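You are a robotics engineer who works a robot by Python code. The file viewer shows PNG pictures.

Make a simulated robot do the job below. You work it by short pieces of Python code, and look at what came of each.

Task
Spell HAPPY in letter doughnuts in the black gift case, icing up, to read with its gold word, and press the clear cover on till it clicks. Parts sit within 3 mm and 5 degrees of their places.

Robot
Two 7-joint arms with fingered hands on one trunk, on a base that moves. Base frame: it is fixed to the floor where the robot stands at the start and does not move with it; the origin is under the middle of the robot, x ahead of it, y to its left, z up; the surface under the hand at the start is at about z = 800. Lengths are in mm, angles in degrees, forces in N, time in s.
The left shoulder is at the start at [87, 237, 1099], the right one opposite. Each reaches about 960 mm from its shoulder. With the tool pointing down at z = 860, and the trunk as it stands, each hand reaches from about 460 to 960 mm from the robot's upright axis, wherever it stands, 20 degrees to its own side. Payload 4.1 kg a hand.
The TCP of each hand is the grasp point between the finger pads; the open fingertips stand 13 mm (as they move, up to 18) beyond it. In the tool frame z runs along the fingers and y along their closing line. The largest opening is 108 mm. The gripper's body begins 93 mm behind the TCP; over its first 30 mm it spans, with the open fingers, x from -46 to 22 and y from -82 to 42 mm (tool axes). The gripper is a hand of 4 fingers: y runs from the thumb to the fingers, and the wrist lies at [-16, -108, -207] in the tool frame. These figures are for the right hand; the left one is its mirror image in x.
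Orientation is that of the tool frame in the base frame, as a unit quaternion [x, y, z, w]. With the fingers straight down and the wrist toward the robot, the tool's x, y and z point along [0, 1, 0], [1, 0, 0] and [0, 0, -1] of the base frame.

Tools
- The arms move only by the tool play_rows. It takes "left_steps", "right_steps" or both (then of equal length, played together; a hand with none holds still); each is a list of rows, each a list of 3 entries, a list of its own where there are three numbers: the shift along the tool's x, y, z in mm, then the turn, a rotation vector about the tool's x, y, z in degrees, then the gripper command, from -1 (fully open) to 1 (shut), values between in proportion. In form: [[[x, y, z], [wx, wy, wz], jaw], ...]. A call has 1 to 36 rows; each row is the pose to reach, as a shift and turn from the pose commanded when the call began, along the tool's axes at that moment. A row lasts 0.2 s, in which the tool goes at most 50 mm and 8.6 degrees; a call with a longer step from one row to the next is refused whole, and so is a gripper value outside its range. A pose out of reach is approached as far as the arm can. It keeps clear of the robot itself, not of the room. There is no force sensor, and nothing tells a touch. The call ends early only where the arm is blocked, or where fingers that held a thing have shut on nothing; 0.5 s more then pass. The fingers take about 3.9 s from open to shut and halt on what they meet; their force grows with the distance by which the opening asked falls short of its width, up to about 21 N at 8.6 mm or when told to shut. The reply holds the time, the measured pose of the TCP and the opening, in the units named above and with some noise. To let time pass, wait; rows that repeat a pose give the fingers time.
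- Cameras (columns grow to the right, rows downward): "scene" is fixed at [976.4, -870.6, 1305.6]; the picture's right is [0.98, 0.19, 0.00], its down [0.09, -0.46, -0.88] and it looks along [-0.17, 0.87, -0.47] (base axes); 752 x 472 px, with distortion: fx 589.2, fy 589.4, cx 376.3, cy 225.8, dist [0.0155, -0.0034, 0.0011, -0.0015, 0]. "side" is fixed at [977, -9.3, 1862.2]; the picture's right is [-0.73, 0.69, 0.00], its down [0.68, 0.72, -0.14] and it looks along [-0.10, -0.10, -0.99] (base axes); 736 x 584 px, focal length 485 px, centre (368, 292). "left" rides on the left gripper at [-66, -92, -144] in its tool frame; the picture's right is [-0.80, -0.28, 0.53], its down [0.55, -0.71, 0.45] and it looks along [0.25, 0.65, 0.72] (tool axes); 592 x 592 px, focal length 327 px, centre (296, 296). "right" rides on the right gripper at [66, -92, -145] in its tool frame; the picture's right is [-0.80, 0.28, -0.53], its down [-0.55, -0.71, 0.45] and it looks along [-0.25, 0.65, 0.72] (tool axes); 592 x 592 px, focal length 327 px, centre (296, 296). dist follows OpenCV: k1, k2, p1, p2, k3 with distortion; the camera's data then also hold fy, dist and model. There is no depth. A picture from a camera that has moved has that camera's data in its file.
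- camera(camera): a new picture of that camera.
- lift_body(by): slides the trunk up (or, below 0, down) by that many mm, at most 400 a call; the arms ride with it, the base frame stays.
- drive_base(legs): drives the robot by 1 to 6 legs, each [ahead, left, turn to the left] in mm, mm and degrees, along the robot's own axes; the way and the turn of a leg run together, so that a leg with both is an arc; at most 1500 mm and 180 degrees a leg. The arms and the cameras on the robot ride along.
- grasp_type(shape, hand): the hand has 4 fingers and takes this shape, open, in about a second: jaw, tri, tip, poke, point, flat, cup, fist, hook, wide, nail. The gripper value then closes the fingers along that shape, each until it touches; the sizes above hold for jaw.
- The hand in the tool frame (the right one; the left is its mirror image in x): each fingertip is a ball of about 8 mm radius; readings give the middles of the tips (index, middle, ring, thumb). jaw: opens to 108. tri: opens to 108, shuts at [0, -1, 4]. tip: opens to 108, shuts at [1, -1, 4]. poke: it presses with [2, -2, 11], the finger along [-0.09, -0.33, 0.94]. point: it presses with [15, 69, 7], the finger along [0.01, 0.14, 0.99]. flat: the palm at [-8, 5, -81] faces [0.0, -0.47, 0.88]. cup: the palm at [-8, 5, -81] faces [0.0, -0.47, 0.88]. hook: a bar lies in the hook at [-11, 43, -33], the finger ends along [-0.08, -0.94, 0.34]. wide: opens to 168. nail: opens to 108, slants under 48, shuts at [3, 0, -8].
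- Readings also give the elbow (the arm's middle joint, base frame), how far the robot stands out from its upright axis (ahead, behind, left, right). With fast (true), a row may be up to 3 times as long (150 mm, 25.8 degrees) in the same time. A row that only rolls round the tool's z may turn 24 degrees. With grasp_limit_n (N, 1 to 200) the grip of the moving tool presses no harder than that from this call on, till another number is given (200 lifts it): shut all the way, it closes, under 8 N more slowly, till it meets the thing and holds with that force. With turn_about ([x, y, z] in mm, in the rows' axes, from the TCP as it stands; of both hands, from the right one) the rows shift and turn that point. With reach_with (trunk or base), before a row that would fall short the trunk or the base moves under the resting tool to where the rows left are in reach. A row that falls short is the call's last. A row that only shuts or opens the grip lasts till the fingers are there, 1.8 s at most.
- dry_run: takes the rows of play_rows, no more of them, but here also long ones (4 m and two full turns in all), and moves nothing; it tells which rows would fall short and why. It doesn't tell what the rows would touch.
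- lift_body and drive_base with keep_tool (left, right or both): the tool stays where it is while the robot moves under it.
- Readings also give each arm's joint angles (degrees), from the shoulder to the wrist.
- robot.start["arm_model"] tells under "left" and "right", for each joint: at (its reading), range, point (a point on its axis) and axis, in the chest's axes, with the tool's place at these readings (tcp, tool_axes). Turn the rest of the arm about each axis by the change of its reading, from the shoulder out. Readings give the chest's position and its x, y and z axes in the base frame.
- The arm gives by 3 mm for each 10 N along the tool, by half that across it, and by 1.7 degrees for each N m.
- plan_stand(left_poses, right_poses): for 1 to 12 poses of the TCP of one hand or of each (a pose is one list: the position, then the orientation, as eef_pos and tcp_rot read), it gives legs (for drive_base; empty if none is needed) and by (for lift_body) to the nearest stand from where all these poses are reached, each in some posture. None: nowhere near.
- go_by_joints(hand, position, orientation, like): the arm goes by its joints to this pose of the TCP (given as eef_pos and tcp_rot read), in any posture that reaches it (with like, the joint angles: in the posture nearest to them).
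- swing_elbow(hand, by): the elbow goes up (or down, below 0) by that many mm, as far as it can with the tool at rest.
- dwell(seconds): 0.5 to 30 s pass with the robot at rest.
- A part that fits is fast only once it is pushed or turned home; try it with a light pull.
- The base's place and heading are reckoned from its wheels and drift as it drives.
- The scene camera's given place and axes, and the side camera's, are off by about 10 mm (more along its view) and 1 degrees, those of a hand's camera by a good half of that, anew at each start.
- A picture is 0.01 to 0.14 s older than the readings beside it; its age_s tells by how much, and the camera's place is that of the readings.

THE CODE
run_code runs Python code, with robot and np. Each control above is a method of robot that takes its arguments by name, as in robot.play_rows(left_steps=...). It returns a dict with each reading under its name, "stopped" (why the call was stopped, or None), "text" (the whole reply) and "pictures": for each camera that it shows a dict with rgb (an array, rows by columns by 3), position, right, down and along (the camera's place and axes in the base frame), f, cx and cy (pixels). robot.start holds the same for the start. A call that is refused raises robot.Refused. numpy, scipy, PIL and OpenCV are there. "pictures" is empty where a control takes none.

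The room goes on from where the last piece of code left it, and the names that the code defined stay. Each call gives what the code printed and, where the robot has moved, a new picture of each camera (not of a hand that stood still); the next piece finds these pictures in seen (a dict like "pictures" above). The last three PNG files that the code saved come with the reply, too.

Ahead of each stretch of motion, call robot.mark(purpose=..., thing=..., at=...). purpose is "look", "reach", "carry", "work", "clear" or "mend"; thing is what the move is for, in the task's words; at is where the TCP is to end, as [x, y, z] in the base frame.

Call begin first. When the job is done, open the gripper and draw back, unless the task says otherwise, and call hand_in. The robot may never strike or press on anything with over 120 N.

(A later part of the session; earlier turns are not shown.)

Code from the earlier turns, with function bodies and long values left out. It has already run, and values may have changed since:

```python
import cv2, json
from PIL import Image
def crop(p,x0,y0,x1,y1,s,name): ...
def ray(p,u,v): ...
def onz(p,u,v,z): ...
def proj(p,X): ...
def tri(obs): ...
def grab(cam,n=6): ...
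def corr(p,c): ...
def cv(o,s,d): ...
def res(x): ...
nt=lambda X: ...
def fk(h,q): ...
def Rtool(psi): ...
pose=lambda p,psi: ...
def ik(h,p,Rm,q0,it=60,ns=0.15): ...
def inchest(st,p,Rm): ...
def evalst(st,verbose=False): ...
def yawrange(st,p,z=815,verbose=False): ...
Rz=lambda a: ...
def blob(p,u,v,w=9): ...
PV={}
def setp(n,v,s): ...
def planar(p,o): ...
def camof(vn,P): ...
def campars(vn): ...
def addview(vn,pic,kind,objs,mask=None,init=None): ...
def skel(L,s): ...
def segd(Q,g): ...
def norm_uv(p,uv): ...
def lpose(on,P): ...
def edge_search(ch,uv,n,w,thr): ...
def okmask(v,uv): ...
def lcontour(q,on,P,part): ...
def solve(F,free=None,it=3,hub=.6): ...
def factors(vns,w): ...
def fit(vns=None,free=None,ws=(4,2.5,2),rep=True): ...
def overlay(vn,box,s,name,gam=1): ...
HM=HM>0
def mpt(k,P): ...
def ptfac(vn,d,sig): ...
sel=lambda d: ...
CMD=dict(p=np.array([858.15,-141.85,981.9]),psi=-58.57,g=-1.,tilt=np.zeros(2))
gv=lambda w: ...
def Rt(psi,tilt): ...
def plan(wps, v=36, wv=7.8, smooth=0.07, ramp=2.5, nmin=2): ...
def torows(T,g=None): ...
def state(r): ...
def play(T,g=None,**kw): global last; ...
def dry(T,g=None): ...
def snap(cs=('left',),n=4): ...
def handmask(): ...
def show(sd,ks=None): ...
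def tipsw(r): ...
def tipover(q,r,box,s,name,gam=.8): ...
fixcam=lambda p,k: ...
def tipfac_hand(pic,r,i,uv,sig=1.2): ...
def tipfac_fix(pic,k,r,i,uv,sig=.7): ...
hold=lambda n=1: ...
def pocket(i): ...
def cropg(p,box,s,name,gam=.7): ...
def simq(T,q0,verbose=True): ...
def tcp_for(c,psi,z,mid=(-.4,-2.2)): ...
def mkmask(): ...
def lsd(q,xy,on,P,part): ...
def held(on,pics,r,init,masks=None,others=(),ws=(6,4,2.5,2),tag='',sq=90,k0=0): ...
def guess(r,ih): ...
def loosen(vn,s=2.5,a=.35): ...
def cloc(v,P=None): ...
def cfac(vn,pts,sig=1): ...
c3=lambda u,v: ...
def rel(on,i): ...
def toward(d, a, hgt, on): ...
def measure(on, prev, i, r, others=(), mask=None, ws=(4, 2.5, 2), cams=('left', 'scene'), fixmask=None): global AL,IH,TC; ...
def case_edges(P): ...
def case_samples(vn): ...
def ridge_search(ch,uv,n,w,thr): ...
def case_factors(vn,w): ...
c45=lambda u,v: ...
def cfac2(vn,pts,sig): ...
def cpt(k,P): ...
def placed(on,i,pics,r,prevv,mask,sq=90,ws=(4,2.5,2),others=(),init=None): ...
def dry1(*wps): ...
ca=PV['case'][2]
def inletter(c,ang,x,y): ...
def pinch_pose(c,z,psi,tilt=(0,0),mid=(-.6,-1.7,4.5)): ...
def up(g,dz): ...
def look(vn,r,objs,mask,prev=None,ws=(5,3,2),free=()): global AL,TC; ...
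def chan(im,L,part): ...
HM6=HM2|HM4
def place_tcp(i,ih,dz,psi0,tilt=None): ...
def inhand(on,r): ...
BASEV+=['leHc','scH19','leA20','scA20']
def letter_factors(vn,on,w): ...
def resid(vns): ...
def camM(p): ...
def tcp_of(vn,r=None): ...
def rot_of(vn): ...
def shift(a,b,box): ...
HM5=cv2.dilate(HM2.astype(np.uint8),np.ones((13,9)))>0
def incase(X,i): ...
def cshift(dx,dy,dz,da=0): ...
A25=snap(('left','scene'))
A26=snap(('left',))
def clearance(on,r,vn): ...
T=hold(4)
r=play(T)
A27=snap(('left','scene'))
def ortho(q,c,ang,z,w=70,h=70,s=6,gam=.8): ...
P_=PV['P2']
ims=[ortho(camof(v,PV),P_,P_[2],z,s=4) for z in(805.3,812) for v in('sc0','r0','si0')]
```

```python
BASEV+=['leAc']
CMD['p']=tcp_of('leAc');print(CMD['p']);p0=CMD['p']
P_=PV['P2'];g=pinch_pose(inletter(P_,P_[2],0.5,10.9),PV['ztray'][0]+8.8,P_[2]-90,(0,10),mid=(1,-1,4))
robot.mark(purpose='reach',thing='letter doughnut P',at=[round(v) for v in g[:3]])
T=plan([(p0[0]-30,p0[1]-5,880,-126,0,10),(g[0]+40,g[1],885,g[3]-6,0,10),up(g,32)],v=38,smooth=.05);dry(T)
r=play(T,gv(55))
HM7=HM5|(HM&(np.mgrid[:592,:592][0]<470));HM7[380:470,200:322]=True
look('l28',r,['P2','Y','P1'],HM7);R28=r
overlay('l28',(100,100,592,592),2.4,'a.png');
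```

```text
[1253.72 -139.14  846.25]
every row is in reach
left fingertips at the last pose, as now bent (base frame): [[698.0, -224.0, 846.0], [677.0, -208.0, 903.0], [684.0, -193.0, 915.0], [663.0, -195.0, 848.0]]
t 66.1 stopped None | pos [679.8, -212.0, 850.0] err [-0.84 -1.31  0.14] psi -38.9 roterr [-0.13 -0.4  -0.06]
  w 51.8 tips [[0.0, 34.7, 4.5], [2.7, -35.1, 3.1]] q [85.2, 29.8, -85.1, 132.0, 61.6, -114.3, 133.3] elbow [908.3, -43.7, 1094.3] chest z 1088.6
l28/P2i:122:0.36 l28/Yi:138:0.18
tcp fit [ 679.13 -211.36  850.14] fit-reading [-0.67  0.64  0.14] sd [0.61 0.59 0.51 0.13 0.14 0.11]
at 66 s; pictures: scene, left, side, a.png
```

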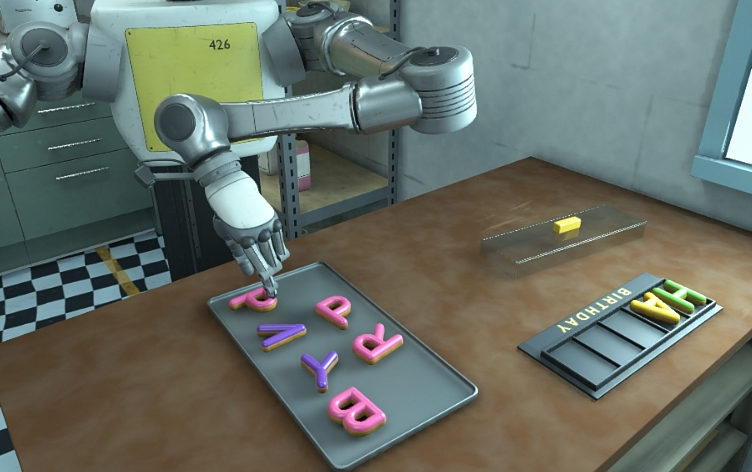

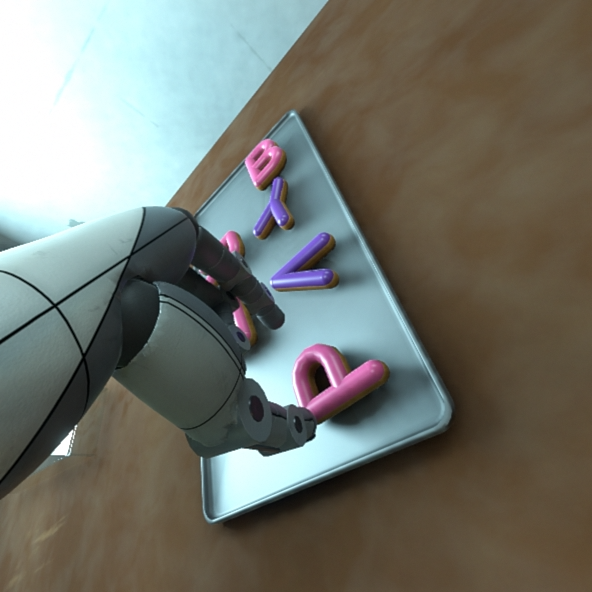

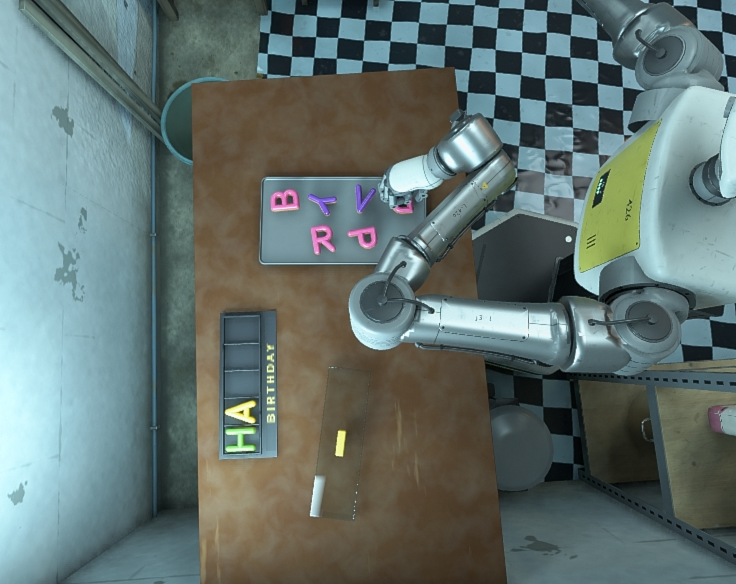

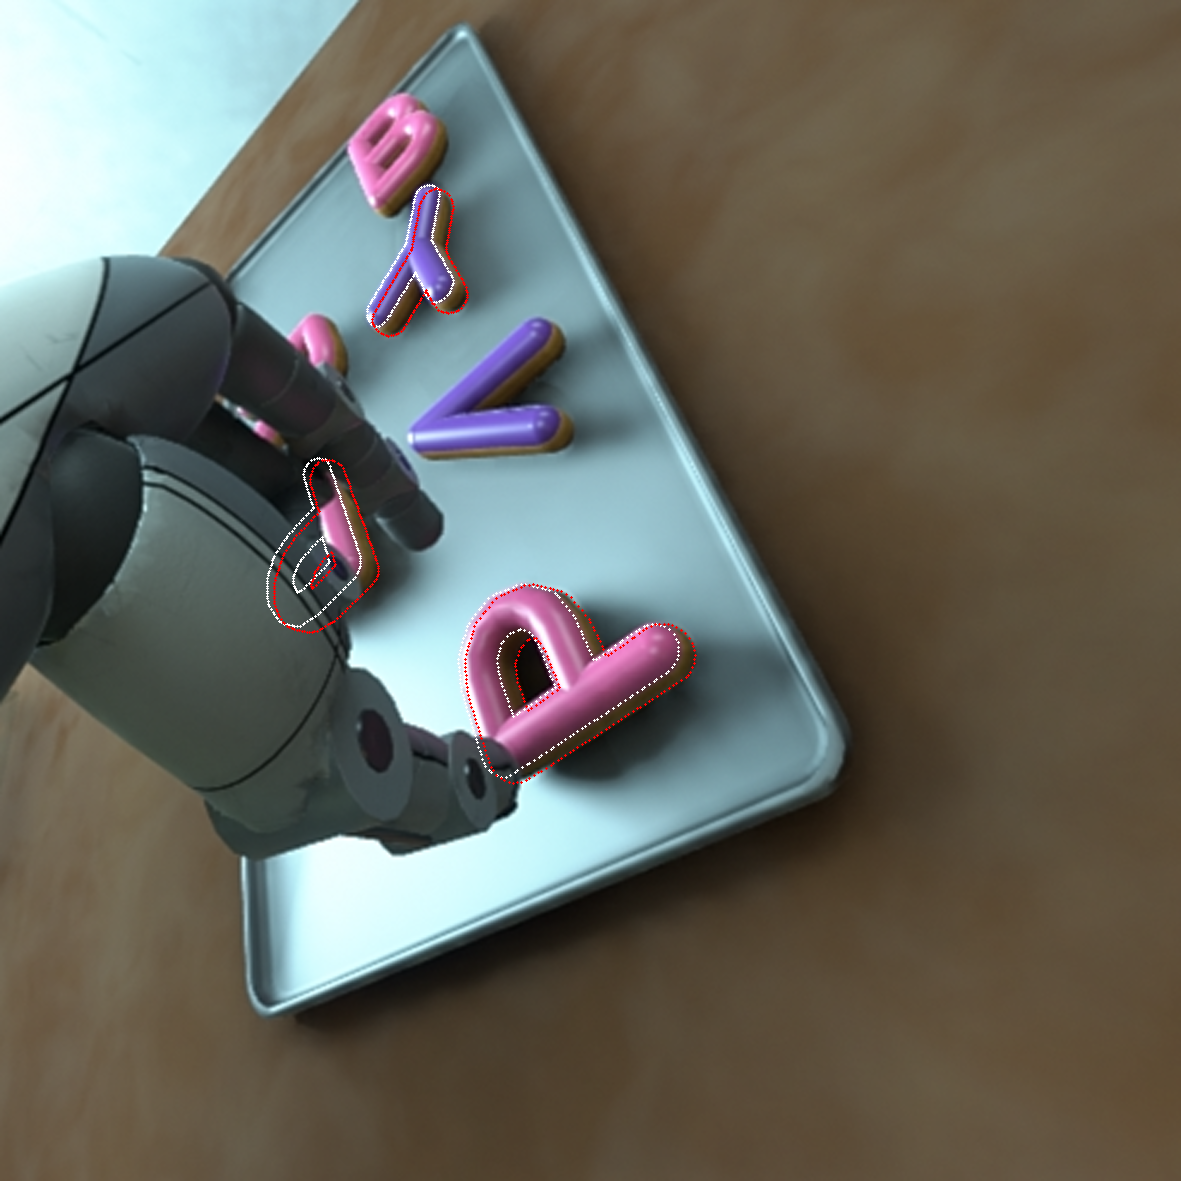

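```python
BASEV+=['l28'];sd=fit(BASEV,ws=(2,),rep=False);show(sd,['he','P2','ztray','vl28','case'])
TC=tcp_of('l28');CMD['p']=TC.copy();print(TC)
P_=PV['P2'];g=pinch_pose(inletter(P_,P_[2],-.3,10.6),PV['ztray'][0]+8.7,P_[2]-88,(0,10),mid=(1.1,-.2,3.8))
r=play(plan([up(g,19),g],v=10,ramp=1.8))
look('l29',r,['P2','Y'],HM7,'l28');R29=r;clearance('P2',r,'l29')
overlay('l29',(200,260,420,480),4,'a.png');
```

```text
he [ 4.77 -1.09 -7.65  0.18  0.08 -0.02] [0.63 0.51 0.66 0.1  0.09 0.11]
ztray [805.39] [0.75]
P2 [ 673.74 -217.05   51.1 ] [0.57 0.66 0.25]
case [1201.15 -167.2   -42.12  804.9 ] [0.92 0.92 0.14 0.79]
vl28 [ 0.54  0.92  0.59 -0.   -0.01 -0.07] [0.91 0.98 0.84 0.14 0.15 0.12]
[ 679.16 -211.59  850.12]
t 67.8 stopped None | pos [680.3, -209.0, 818.9] err [1.02 1.13 1.26] psi -36.7 roterr [-0.13 -0.2  -0.2 ]
  w 51.8 tips [[0.0, 34.7, 4.5], [2.7, -35.1, 3.1]] q [91.6, 28.8, -96.2, 130.5, 63.0, -104.7, 140.4] elbow [892.3, -61.3, 1131.7] chest z 1089.6
l29/P2i:58:0.31 l29/Yi:149:0.23
tcp fit [ 679.64 -210.13  818.49] fit-reading [-0.66 -1.13 -0.41] sd [0.51 0.5  0.6  0.13 0.14 0.11]
tips in letter [[34.9, 11.2, 8.7], [-34.9, 10.9, 10.5]] room [3.45 2.61]
at 68 s; pictures: scene, left, side, a.png
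```

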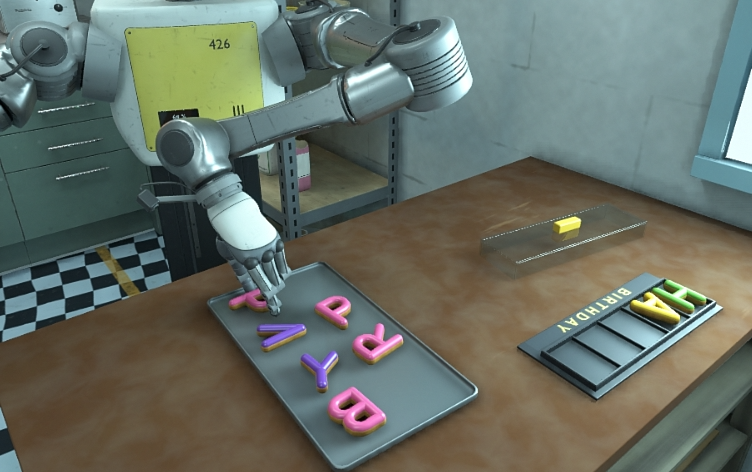

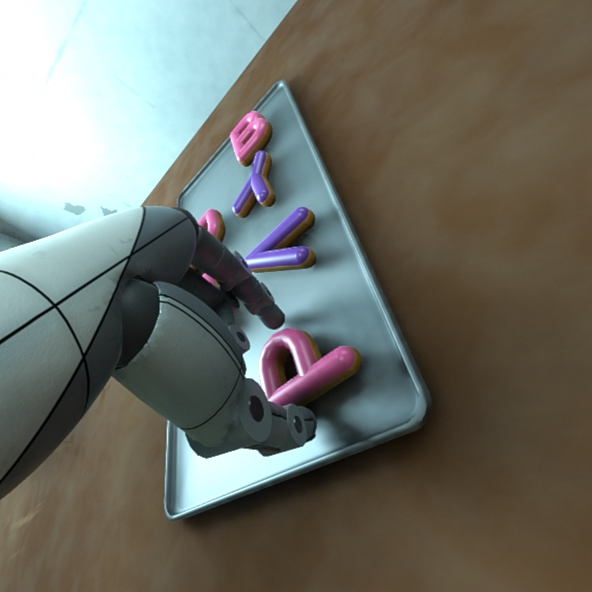

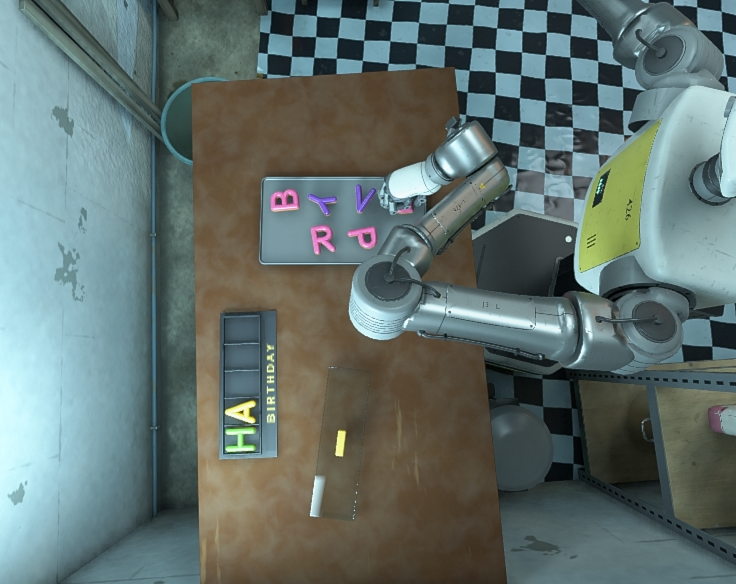

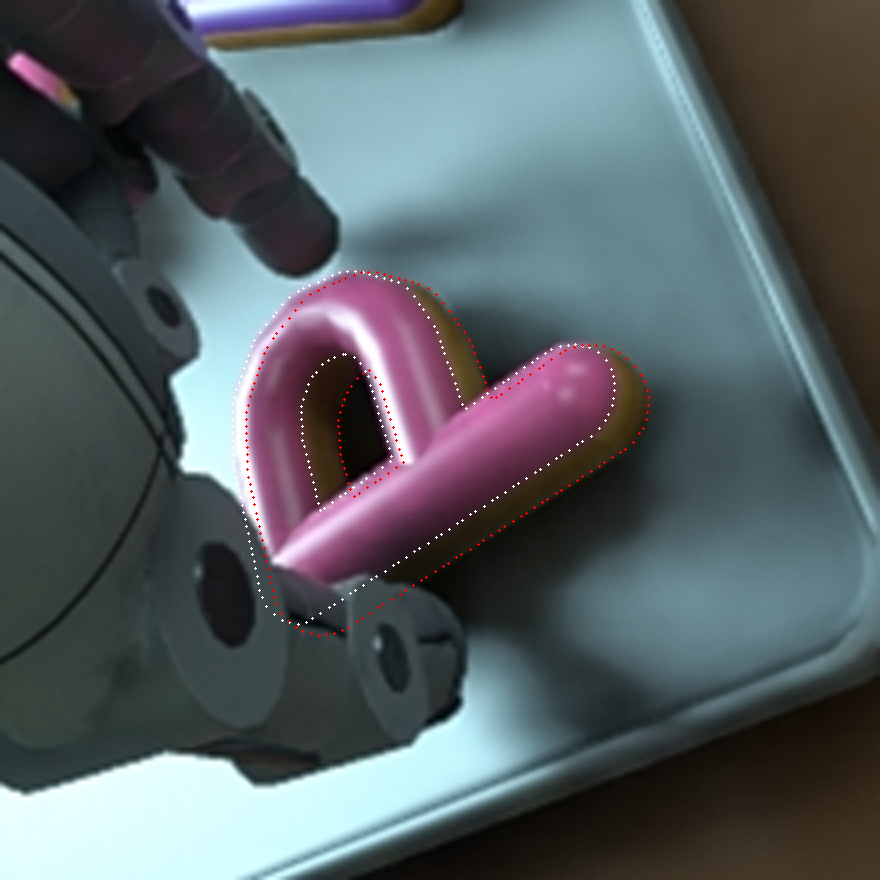

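```python
r=play(hold(),1.0,grasp_limit_n=3.5)
gp=pinch_pose(inletter(pocket(2),ca,0,11),820,ca-88,(0,10))
robot.mark(purpose='carry',thing='letter doughnut P',at=[round(v) for v in gp[:3]])
r=play(plan([(*CMD['p'][:2],843)],v=8,ramp=1.5))
A30=snap(('left','scene'));R30=r
crop(A30['left'],200,260,420,480,4,'a.png');crop(A30['scene'],200,240,310,330,8,'b.png')
```

```text
t 68.9 stopped None | pos [680.2, -208.9, 818.7] err [0.92 1.23 1.06] psi -36.7 roterr [-0.13 -0.2  -0.2 ]
  w 40.4 tips [[0.1, 28.1, 4.2], [1.9, -29.1, 3.2]] q [91.5, 28.7, -96.2, 130.5, 63.0, -104.7, 140.3] elbow [892.3, -58.0, 1131.7] chest z 1089.8
t 70.4 stopped None | pos [680.6, -208.7, 843.3] err [1.32 1.43 0.3 ] psi -36.7 roterr [-0.03 -0.15 -0.19]
  w 39.3 tips [[-0.2, 26.0, 4.2], [2.4, -26.4, 3.0]] q [100.3, 29.8, -99.5, 131.9, 68.6, -98.3, 142.3] elbow [879.1, -60.6, 1191.5] chest z 1090.1
at 70 s; pictures: scene, left, side, a.png, b.png
```

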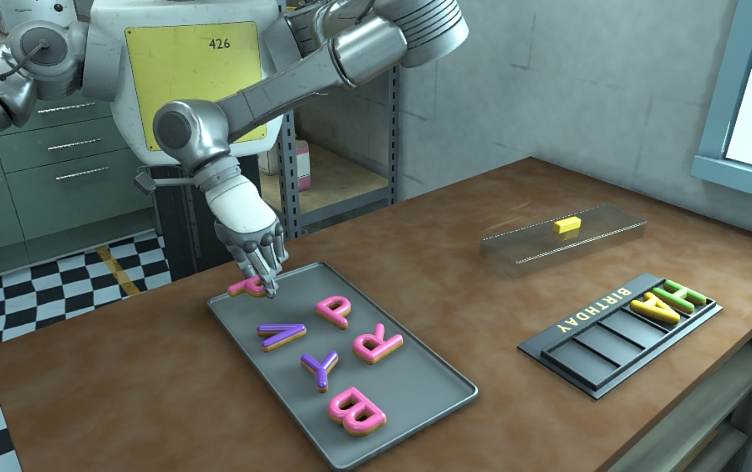

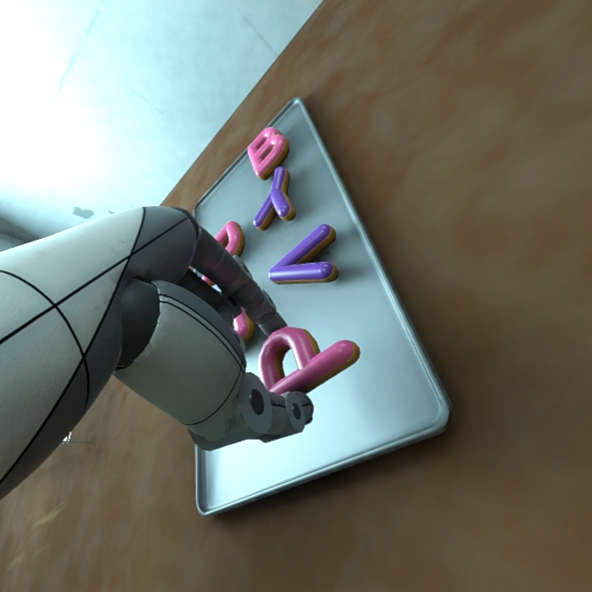

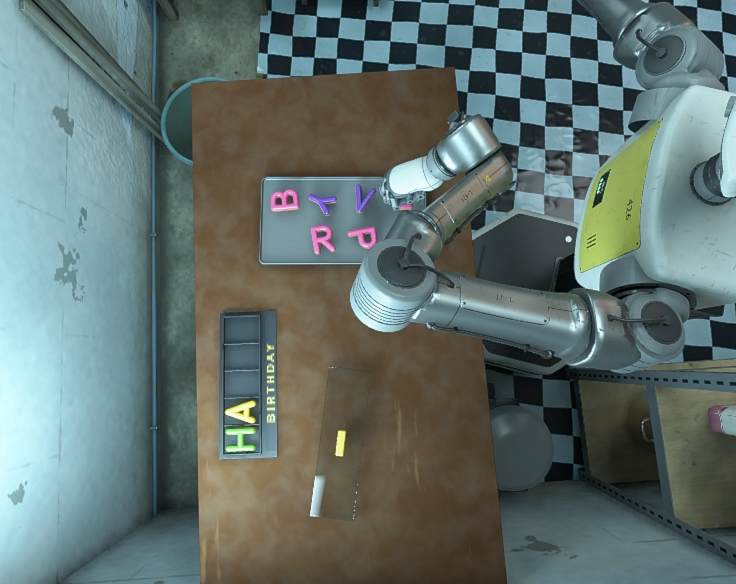

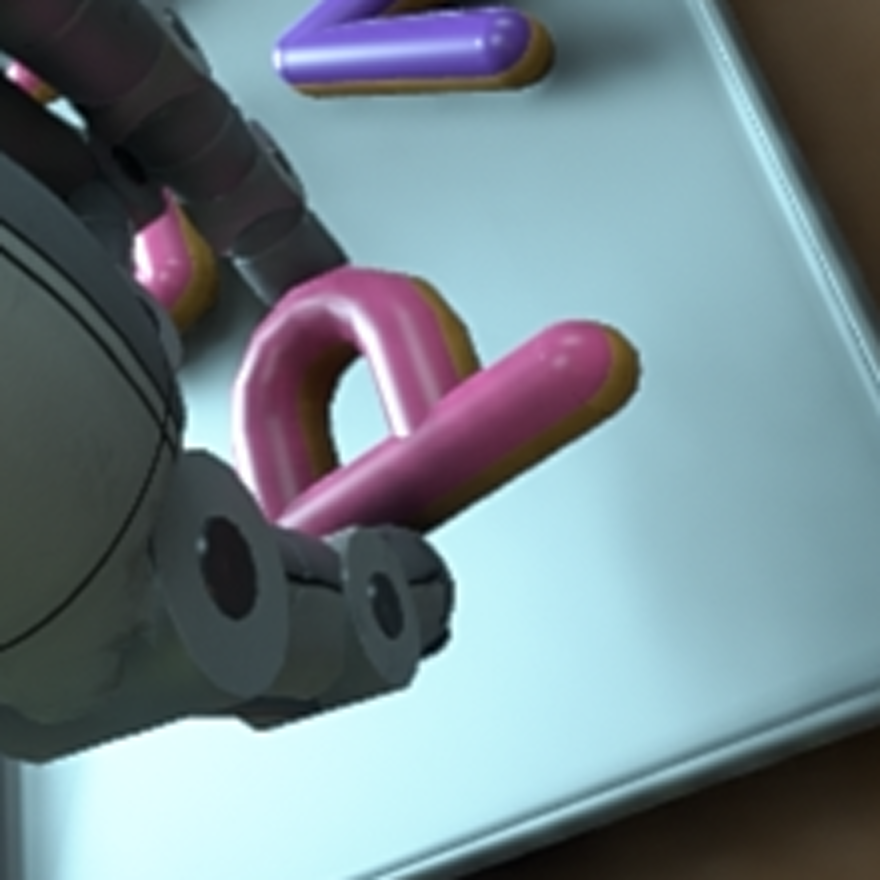

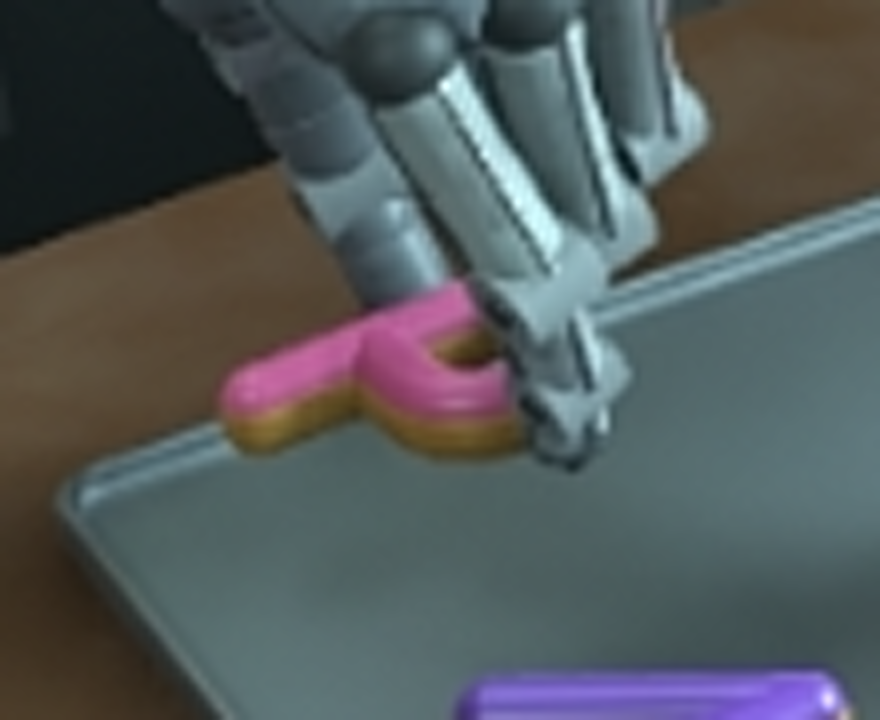

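```python
def polymask(*polys):
    m=np.zeros((592,592),np.uint8)
    for p in polys: cv2.fillPoly(m,[np.array(p).round().astype(np.int32)],1)
    return m>0
c4=lambda L:[(200+u/4,260+v/4) for u,v in L]
HM8=polymask([(0,240),(140,200),(190,203),(245,255)]+c4([(280,120),(320,200),(362,262),(340,285),(275,325),(225,280),(190,380),(200,440),(245,470),(285,515),(325,522),(350,512),(415,520),(465,580),(462,650),(420,700),(260,745),(30,775)])+[(178,422),(118,385),(60,450),(0,505)])
IH=held('P30',A30,R30,[*PV['P2'],PV['ztray'][0]+25,0,0],masks={'left':HM8},others=['Y'],sq=0,k0=-10)
overlay('leP30',(200,260,420,480),4,'a.png');
CMD['p']=tcp_of('leP30')
g=place_tcp(2,IH,32,-132);print(g);p0=CMD['p']
T=plan([(p0[0]+25,p0[1],875,-42),(g[0]-25,g[1]-3,880,g[3]+3),g],v=36,smooth=.05);print(len(T));dry(np.vstack([T,up(g,-27)]))
```

```text
leP30/P30i:111:0.21 leP30/Yi:148:0.21 scP30/P30i:85:0.14
P30 [ 675.17 -218.49   50.51  831.37    1.27   -2.07] [0.29 0.38 0.42 0.27 0.58 0.67] squeeze % [-10.73   0.96  -3.52] 
 tcp [ 678.84 -209.51  844.14] in tool: bottom centre [-11.44   2.41  10.98] up [ 0.15 -0.04 -0.99] ydir [0.99 0.05 0.15]
(np.float64(1209.9158266278796), np.float64(-171.27703512705676), np.float64(849.6968386076913), np.float64(-129.37136816888253), np.float64(0.0), np.float64(9.999999999999995))
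18
every row is in reach
left fingertips at the last pose, as now bent (base frame): [[1195.0, -191.0, 817.0], [1213.0, -166.0, 880.0], [1227.0, -174.0, 892.0], [1230.0, -151.0, 819.0]]
at 70 s; pictures: scene, side, a.png
```

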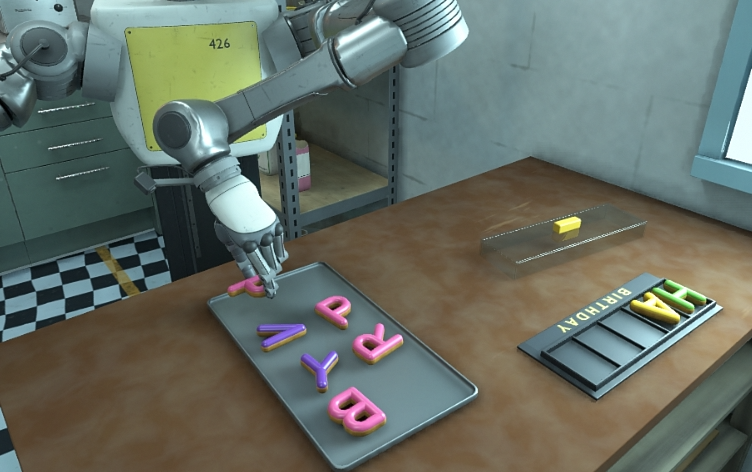

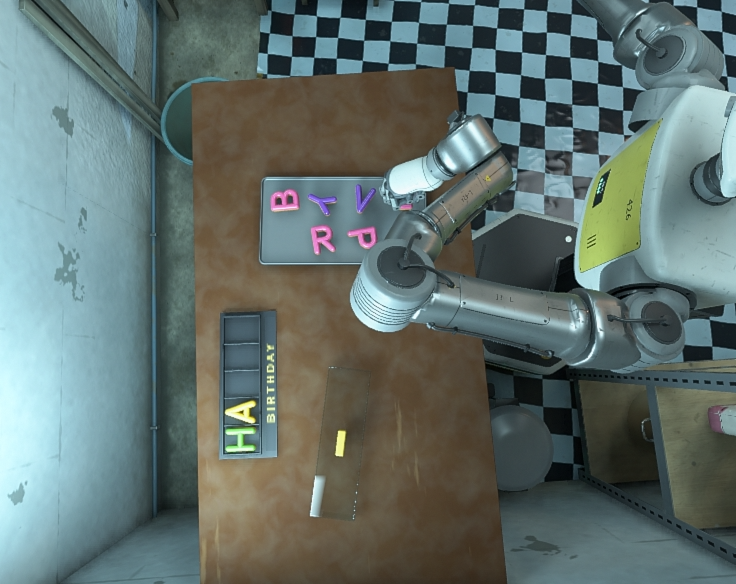

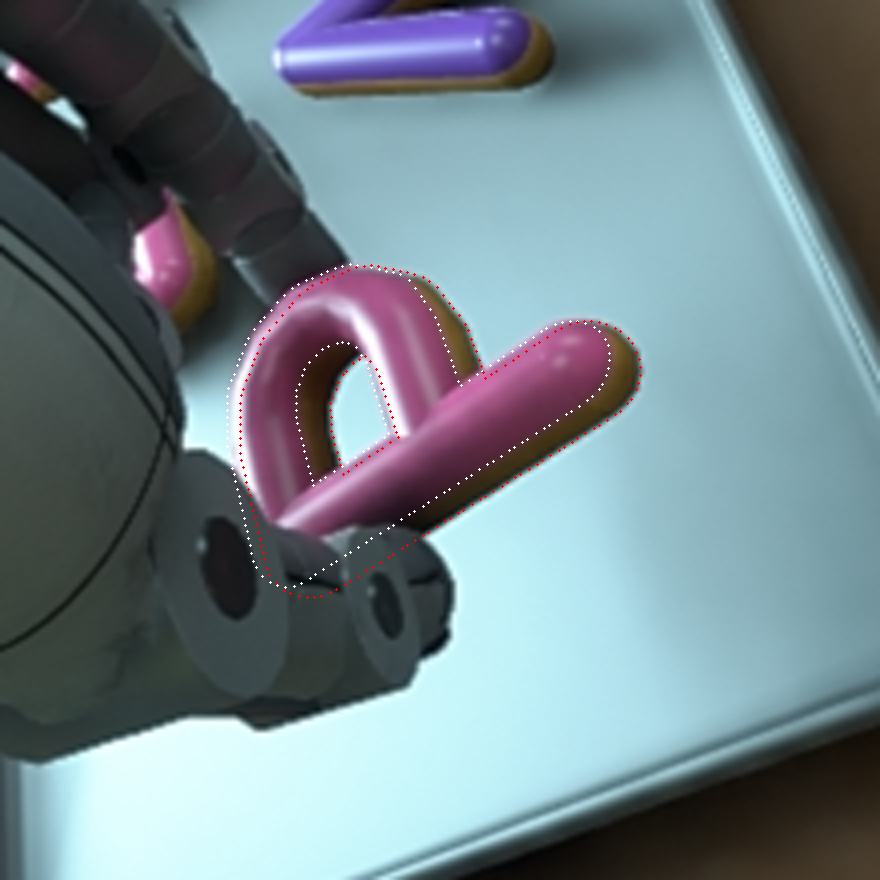

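```python
r=play(T,1.0,grasp_limit_n=2.5)
PV['vleP30']=np.zeros(6)
d,a=measure('P31','P30',2,r,others=['Hc','Ac'],mask=HM8,ws=(6,4,2.5,2));R31=r
print(incase(tcp_of('leP31')+np.array(r['left_fingertips'])[[0,3]]@rot_of('leP31').T,2))
overlay('leP31',(200,220,470,540),3.8,'a.png');overlay('scP31',(570,240,715,355),8,'b.png');
```

```text
t 75.2 stopped None | pos [1211.9, -170.1, 849.6] err [ 1.98  1.18 -0.1 ] psi -129.1 roterr [-0.3  -0.01 -0.35]
  w 37.4 tips [[-0.2, 26.0, 4.2], [1.9, -28.3, 3.0]] q [77.1, 68.7, -83.1, 57.3, 137.6, -61.7, -82.6] elbow [1036.4, 175.0, 1135.7] chest z 1090.3
leP31/P31i:144:0.15 leP31/case:435:0.23 leP31/Hci:129:0.36 leP31/Aci:138:0.30 scP31/P31i:38:0.32
tcp fit-reading [-0.03 -0.28 -0.19] [-0.03  0.01  0.06] in tool [-11.56   1.27  11.59] squeeze [-9.08  0.53  0.15] sd [0.22 0.29 0.46 0.27 0.68 0.83]
P31 vs pocket 2 right,up,height [-2.98  0.79 31.11] angle 0.2 tilt [ 2.32 -0.6 ]
[[ 21.14  11.9   40.54]
 [-33.2   11.07  41.68]]
at 75 s; pictures: scene, left, side, a.png, b.png
```

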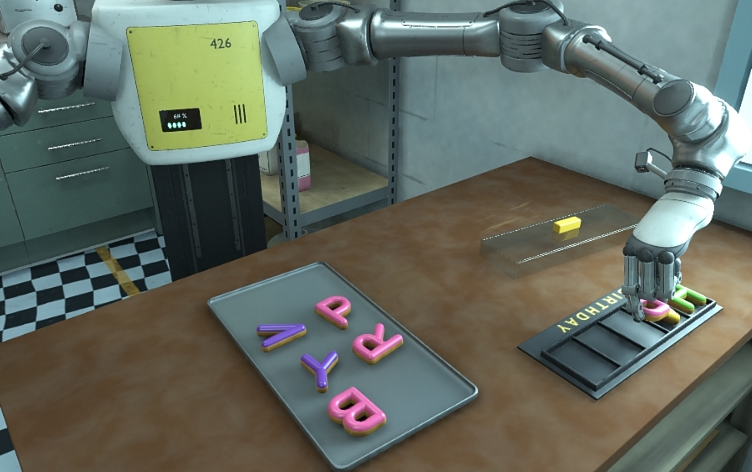

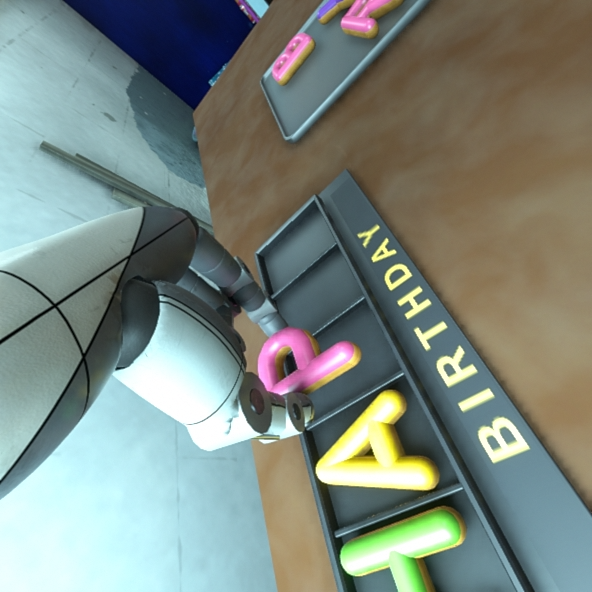

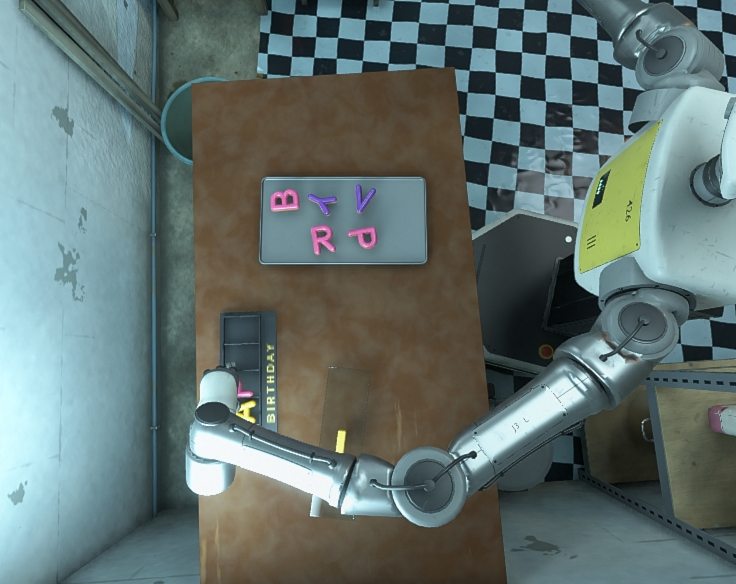

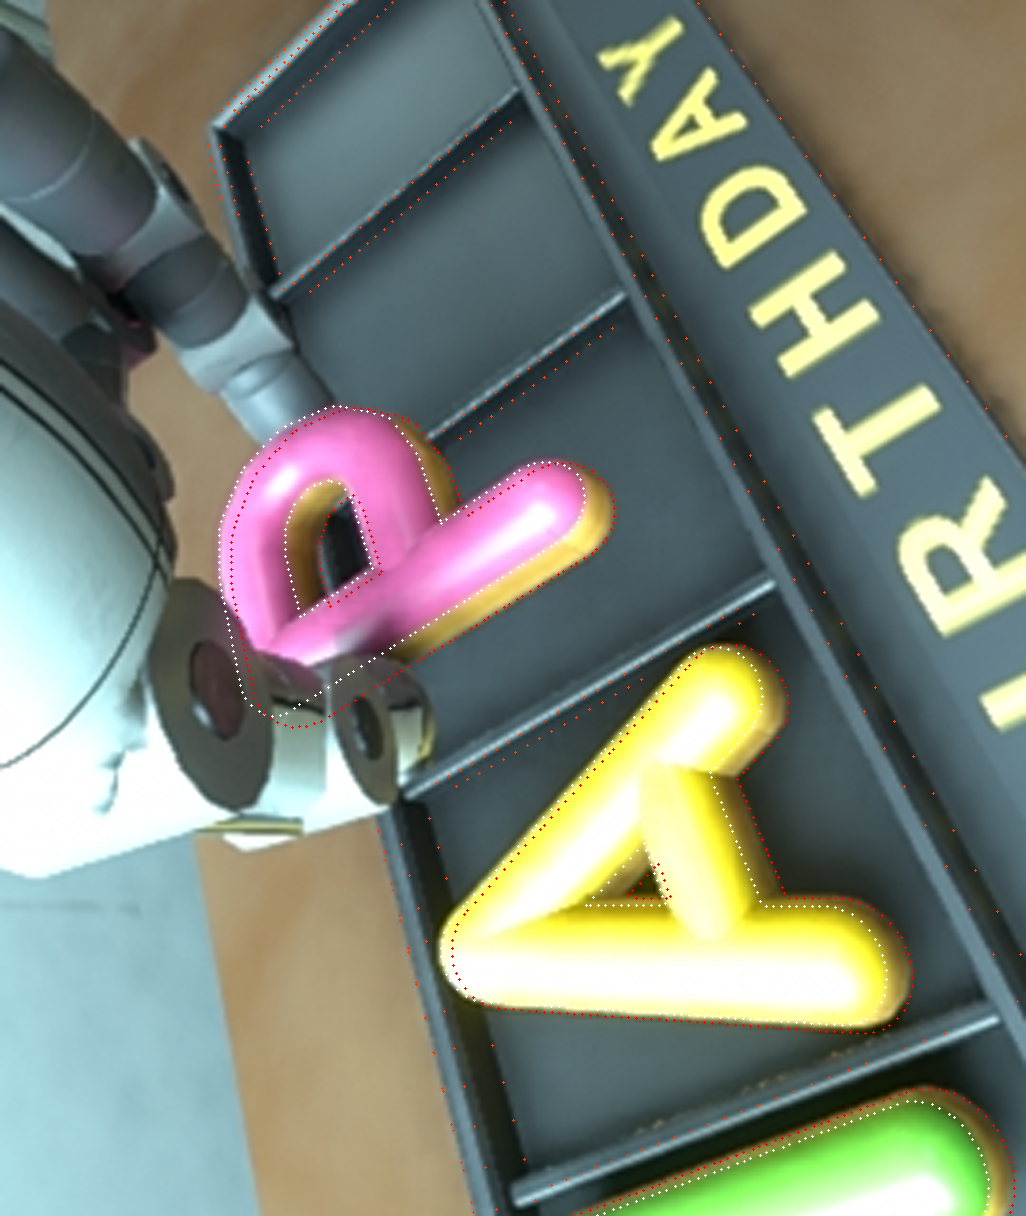

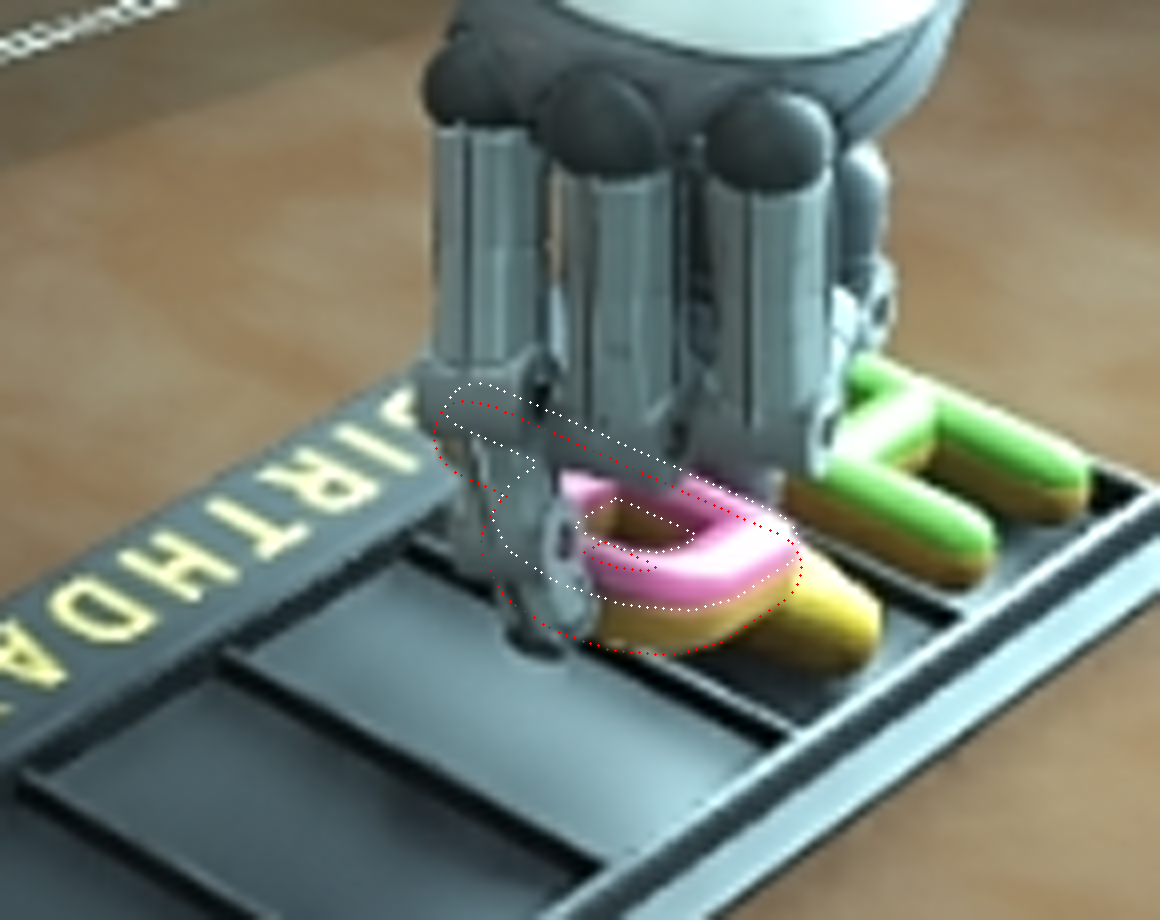

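```python
def tips_case(vn,r,i): return incase(tcp_of(vn)+np.array(r['left_fingertips'])[[0,3]]@rot_of(vn).T,i)
CMD['p']=tcp_of('leP31')
mid=np.array(r['left_fingertips'])[[0,3]].mean(0);tm=tips_case('leP31',r,2).mean(0)
tgt=pocket(2)+Rz(PV['case'][2]-90)@[tm[0]-d[0]+1.0,9.8,15.3]
g=pinch_pose(tgt,tgt[2],CMD['psi']-a,(0,14.5),mid=mid)
r=play(plan([up(g,14),g],v=9,ramp=1.6))
d,a=measure('P32','P31',2,r,others=['Hc','Ac'],mask=HM8,ws=(6,4,2.5,2));R32=r
print(tips_case('leP32',r,2))
t,M=lpose('P32',PV);print('foot centre',incase(t+M@[-17,-24.8,7.1],2))
overlay('leP32',(200,220,470,540),3.8,'a.png');overlay('scP32',(570,240,715,355),8,'b.png');
```

```text
t 76.7 stopped None | pos [1208.5, -171.9, 824.3] err [0.77 0.14 0.83] psi -129.3 roterr [-0.25 -0.11 -0.44]
  w 38.4 tips [[-0.2, 26.0, 4.2], [1.9, -28.3, 3.0]] q [75.2, 70.7, -85.0, 63.8, 137.6, -52.7, -84.3] elbow [1041.8, 192.1, 1135.4] chest z 1090.7
leP32/P32i:143:0.16 leP32/case:401:0.24 leP32/Hci:100:0.26 leP32/Aci:118:0.30 scP32/P32i:35:0.27
tcp fit-reading [-0.45  0.13  0.03] [-0.05  0.14 -0.08] in tool [-11.69   1.23  11.12] squeeze [-9.63  0.44 -0.01] sd [0.22 0.33 0.48 0.26 0.7  0.81]
P32 vs pocket 2 right,up,height [ 0.51 -0.3   5.75] angle 0.4 tilt [6.14 0.08]
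[[ 24.71  10.32  15.41]
 [-29.62   9.34  16.87]]
foot centre [-16.3  -25.84  10.19]
at 77 s; pictures: scene, left, side, a.png, b.png
```

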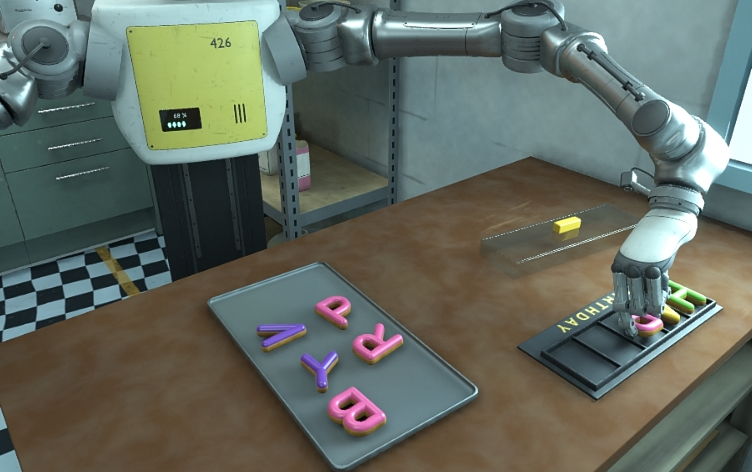

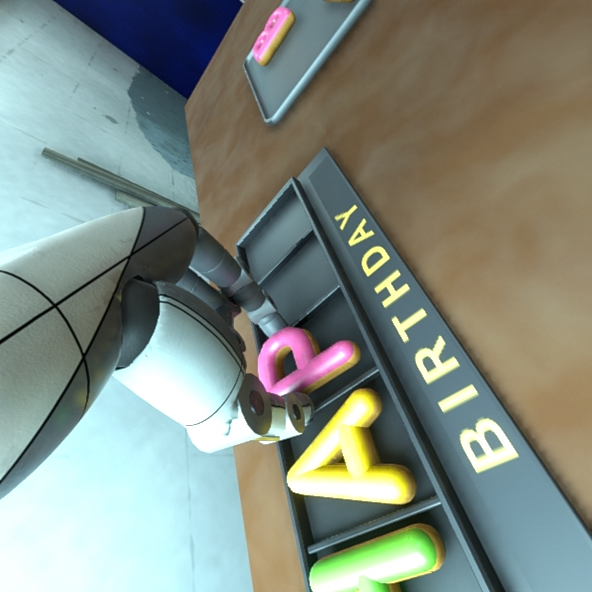

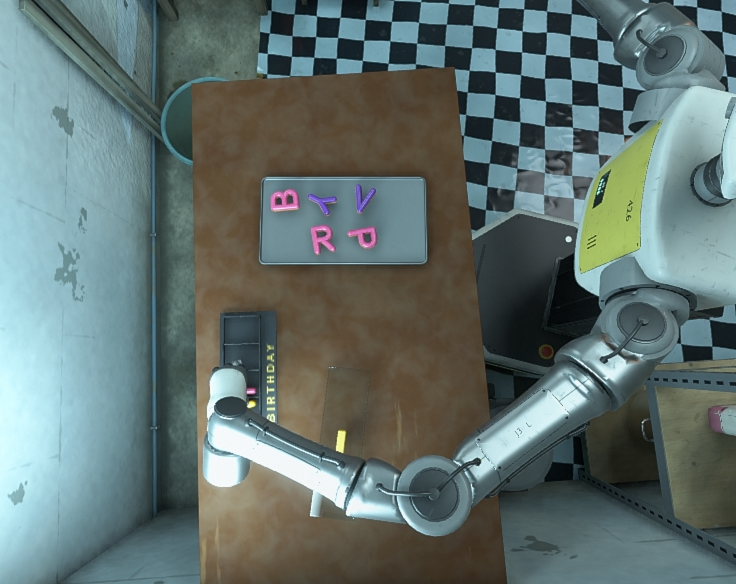

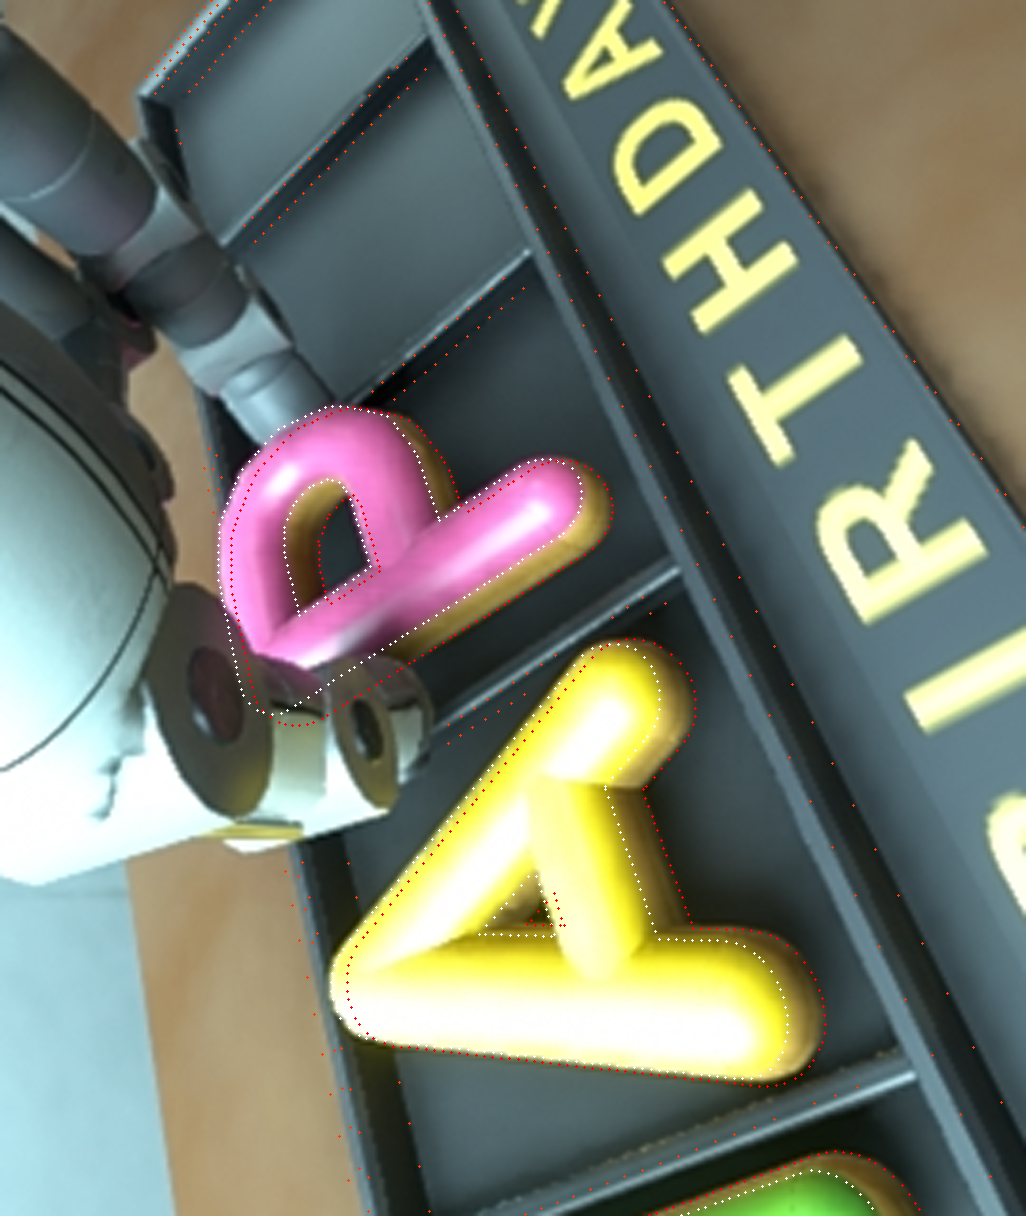

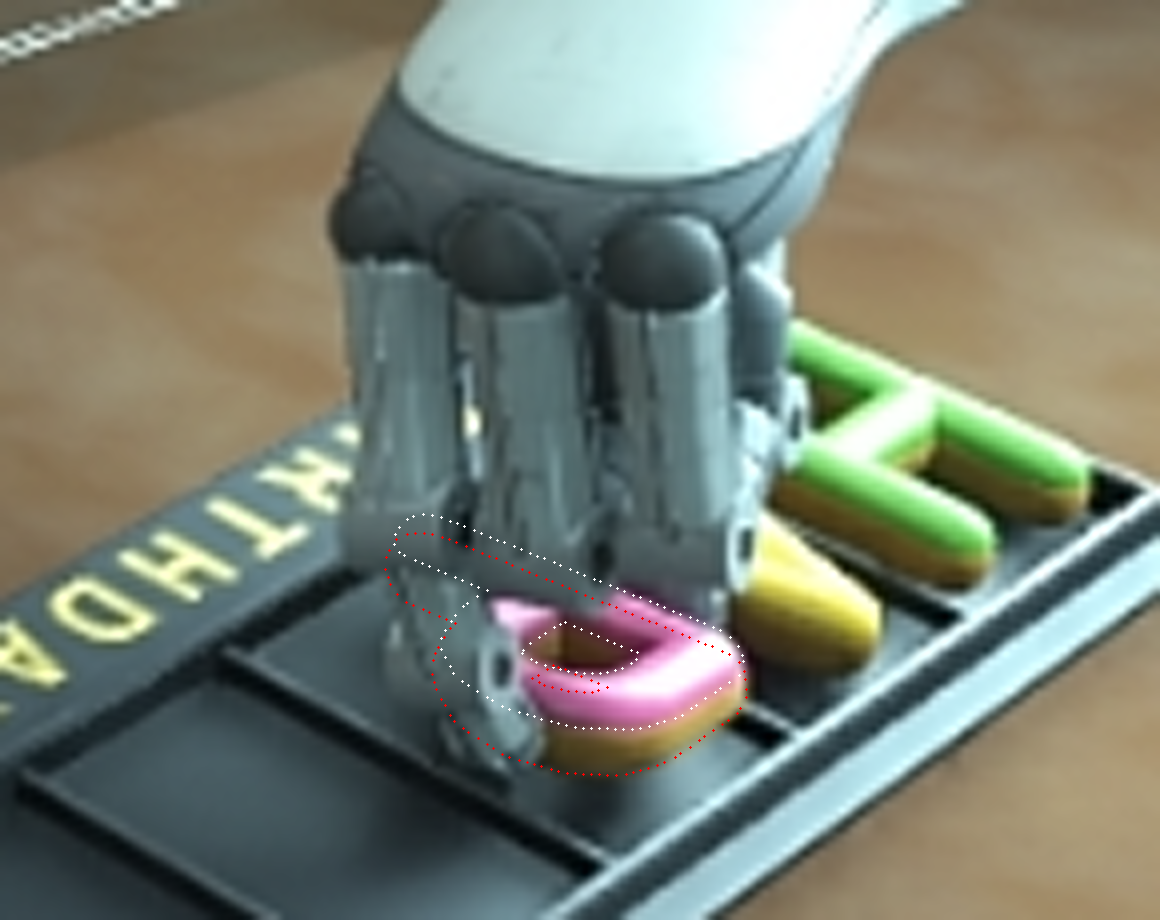

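```python
r=play(plan([(*cshift(.7,-.5,-1.3,-.3),0,16)],v=3,ramp=1))
robot.mark(purpose='clear',thing='letter doughnut P',at=[round(CMD['p'][0]),round(CMD['p'][1]),850])
r=play(hold(),gv(54))
A33=snap(('left','scene'));R33=r
HM9=HM8|polymask(c4([(200,440),(300,560),(430,575),(480,640),(470,720),(420,760),(260,800),(30,800)]))
d,a=placed('P2c',2,{'left':A33['left']},r,'vleP32',HM9,sq=0,others=['Hc','Ac'],ws=(6,4,2.5,2))
clearance('P2c',r,'leP2c');clearance('Ac',r,'leP2c')
overlay('leP2c',(200,220,470,540),3.8,'a.png');crop(A33['scene'],570,240,715,355,8,'b.png');
```

```text
t 77.6 stopped None | pos [1207.2, -171.5, 822.8] err [0.31 0.72 0.63] psi -129.9 roterr [-0.46 -0.16 -0.19]
  w 38.5 tips [[-0.2, 26.0, 4.2], [1.9, -28.3, 3.0]] q [74.8, 71.6, -84.8, 65.7, 137.2, -50.9, -85.1] elbow [1038.4, 195.8, 1133.9] chest z 1090.7
t 79.1 stopped None | pos [1207.6, -172.3, 822.6] err [ 0.71 -0.08  0.43] psi -129.8 roterr [-0.28 -0.36 -0.2 ]
  w 55.4 tips [[0.2, 35.4, 4.7], [3.0, -35.8, 3.0]] q [74.7, 71.5, -84.9, 65.7, 137.1, -51.0, -85.0] elbow [1041.3, 194.8, 1130.0] chest z 1090.6
leP2c/P2ci:148:0.19 leP2c/case:404:0.33 leP2c/Hci:100:0.43 leP2c/Aci:102:0.89
size change % [0.46 0.8  0.03] sd [0.1  0.14 0.33]
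P2c vs pocket 2 right,up,height [ 0.11 -0.62  0.45] angle 0.1 tilt []
tips in letter [[34.5, 10.5, 12.5], [-36.7, 10.0, 14.9]] room [3.05 4.4 ]
tips in letter [[91.6, 11.5, 12.5], [20.4, 8.9, 14.9]] room [68.04 -1.16]
at 79 s; pictures: scene, left, side, a.png, b.png
```

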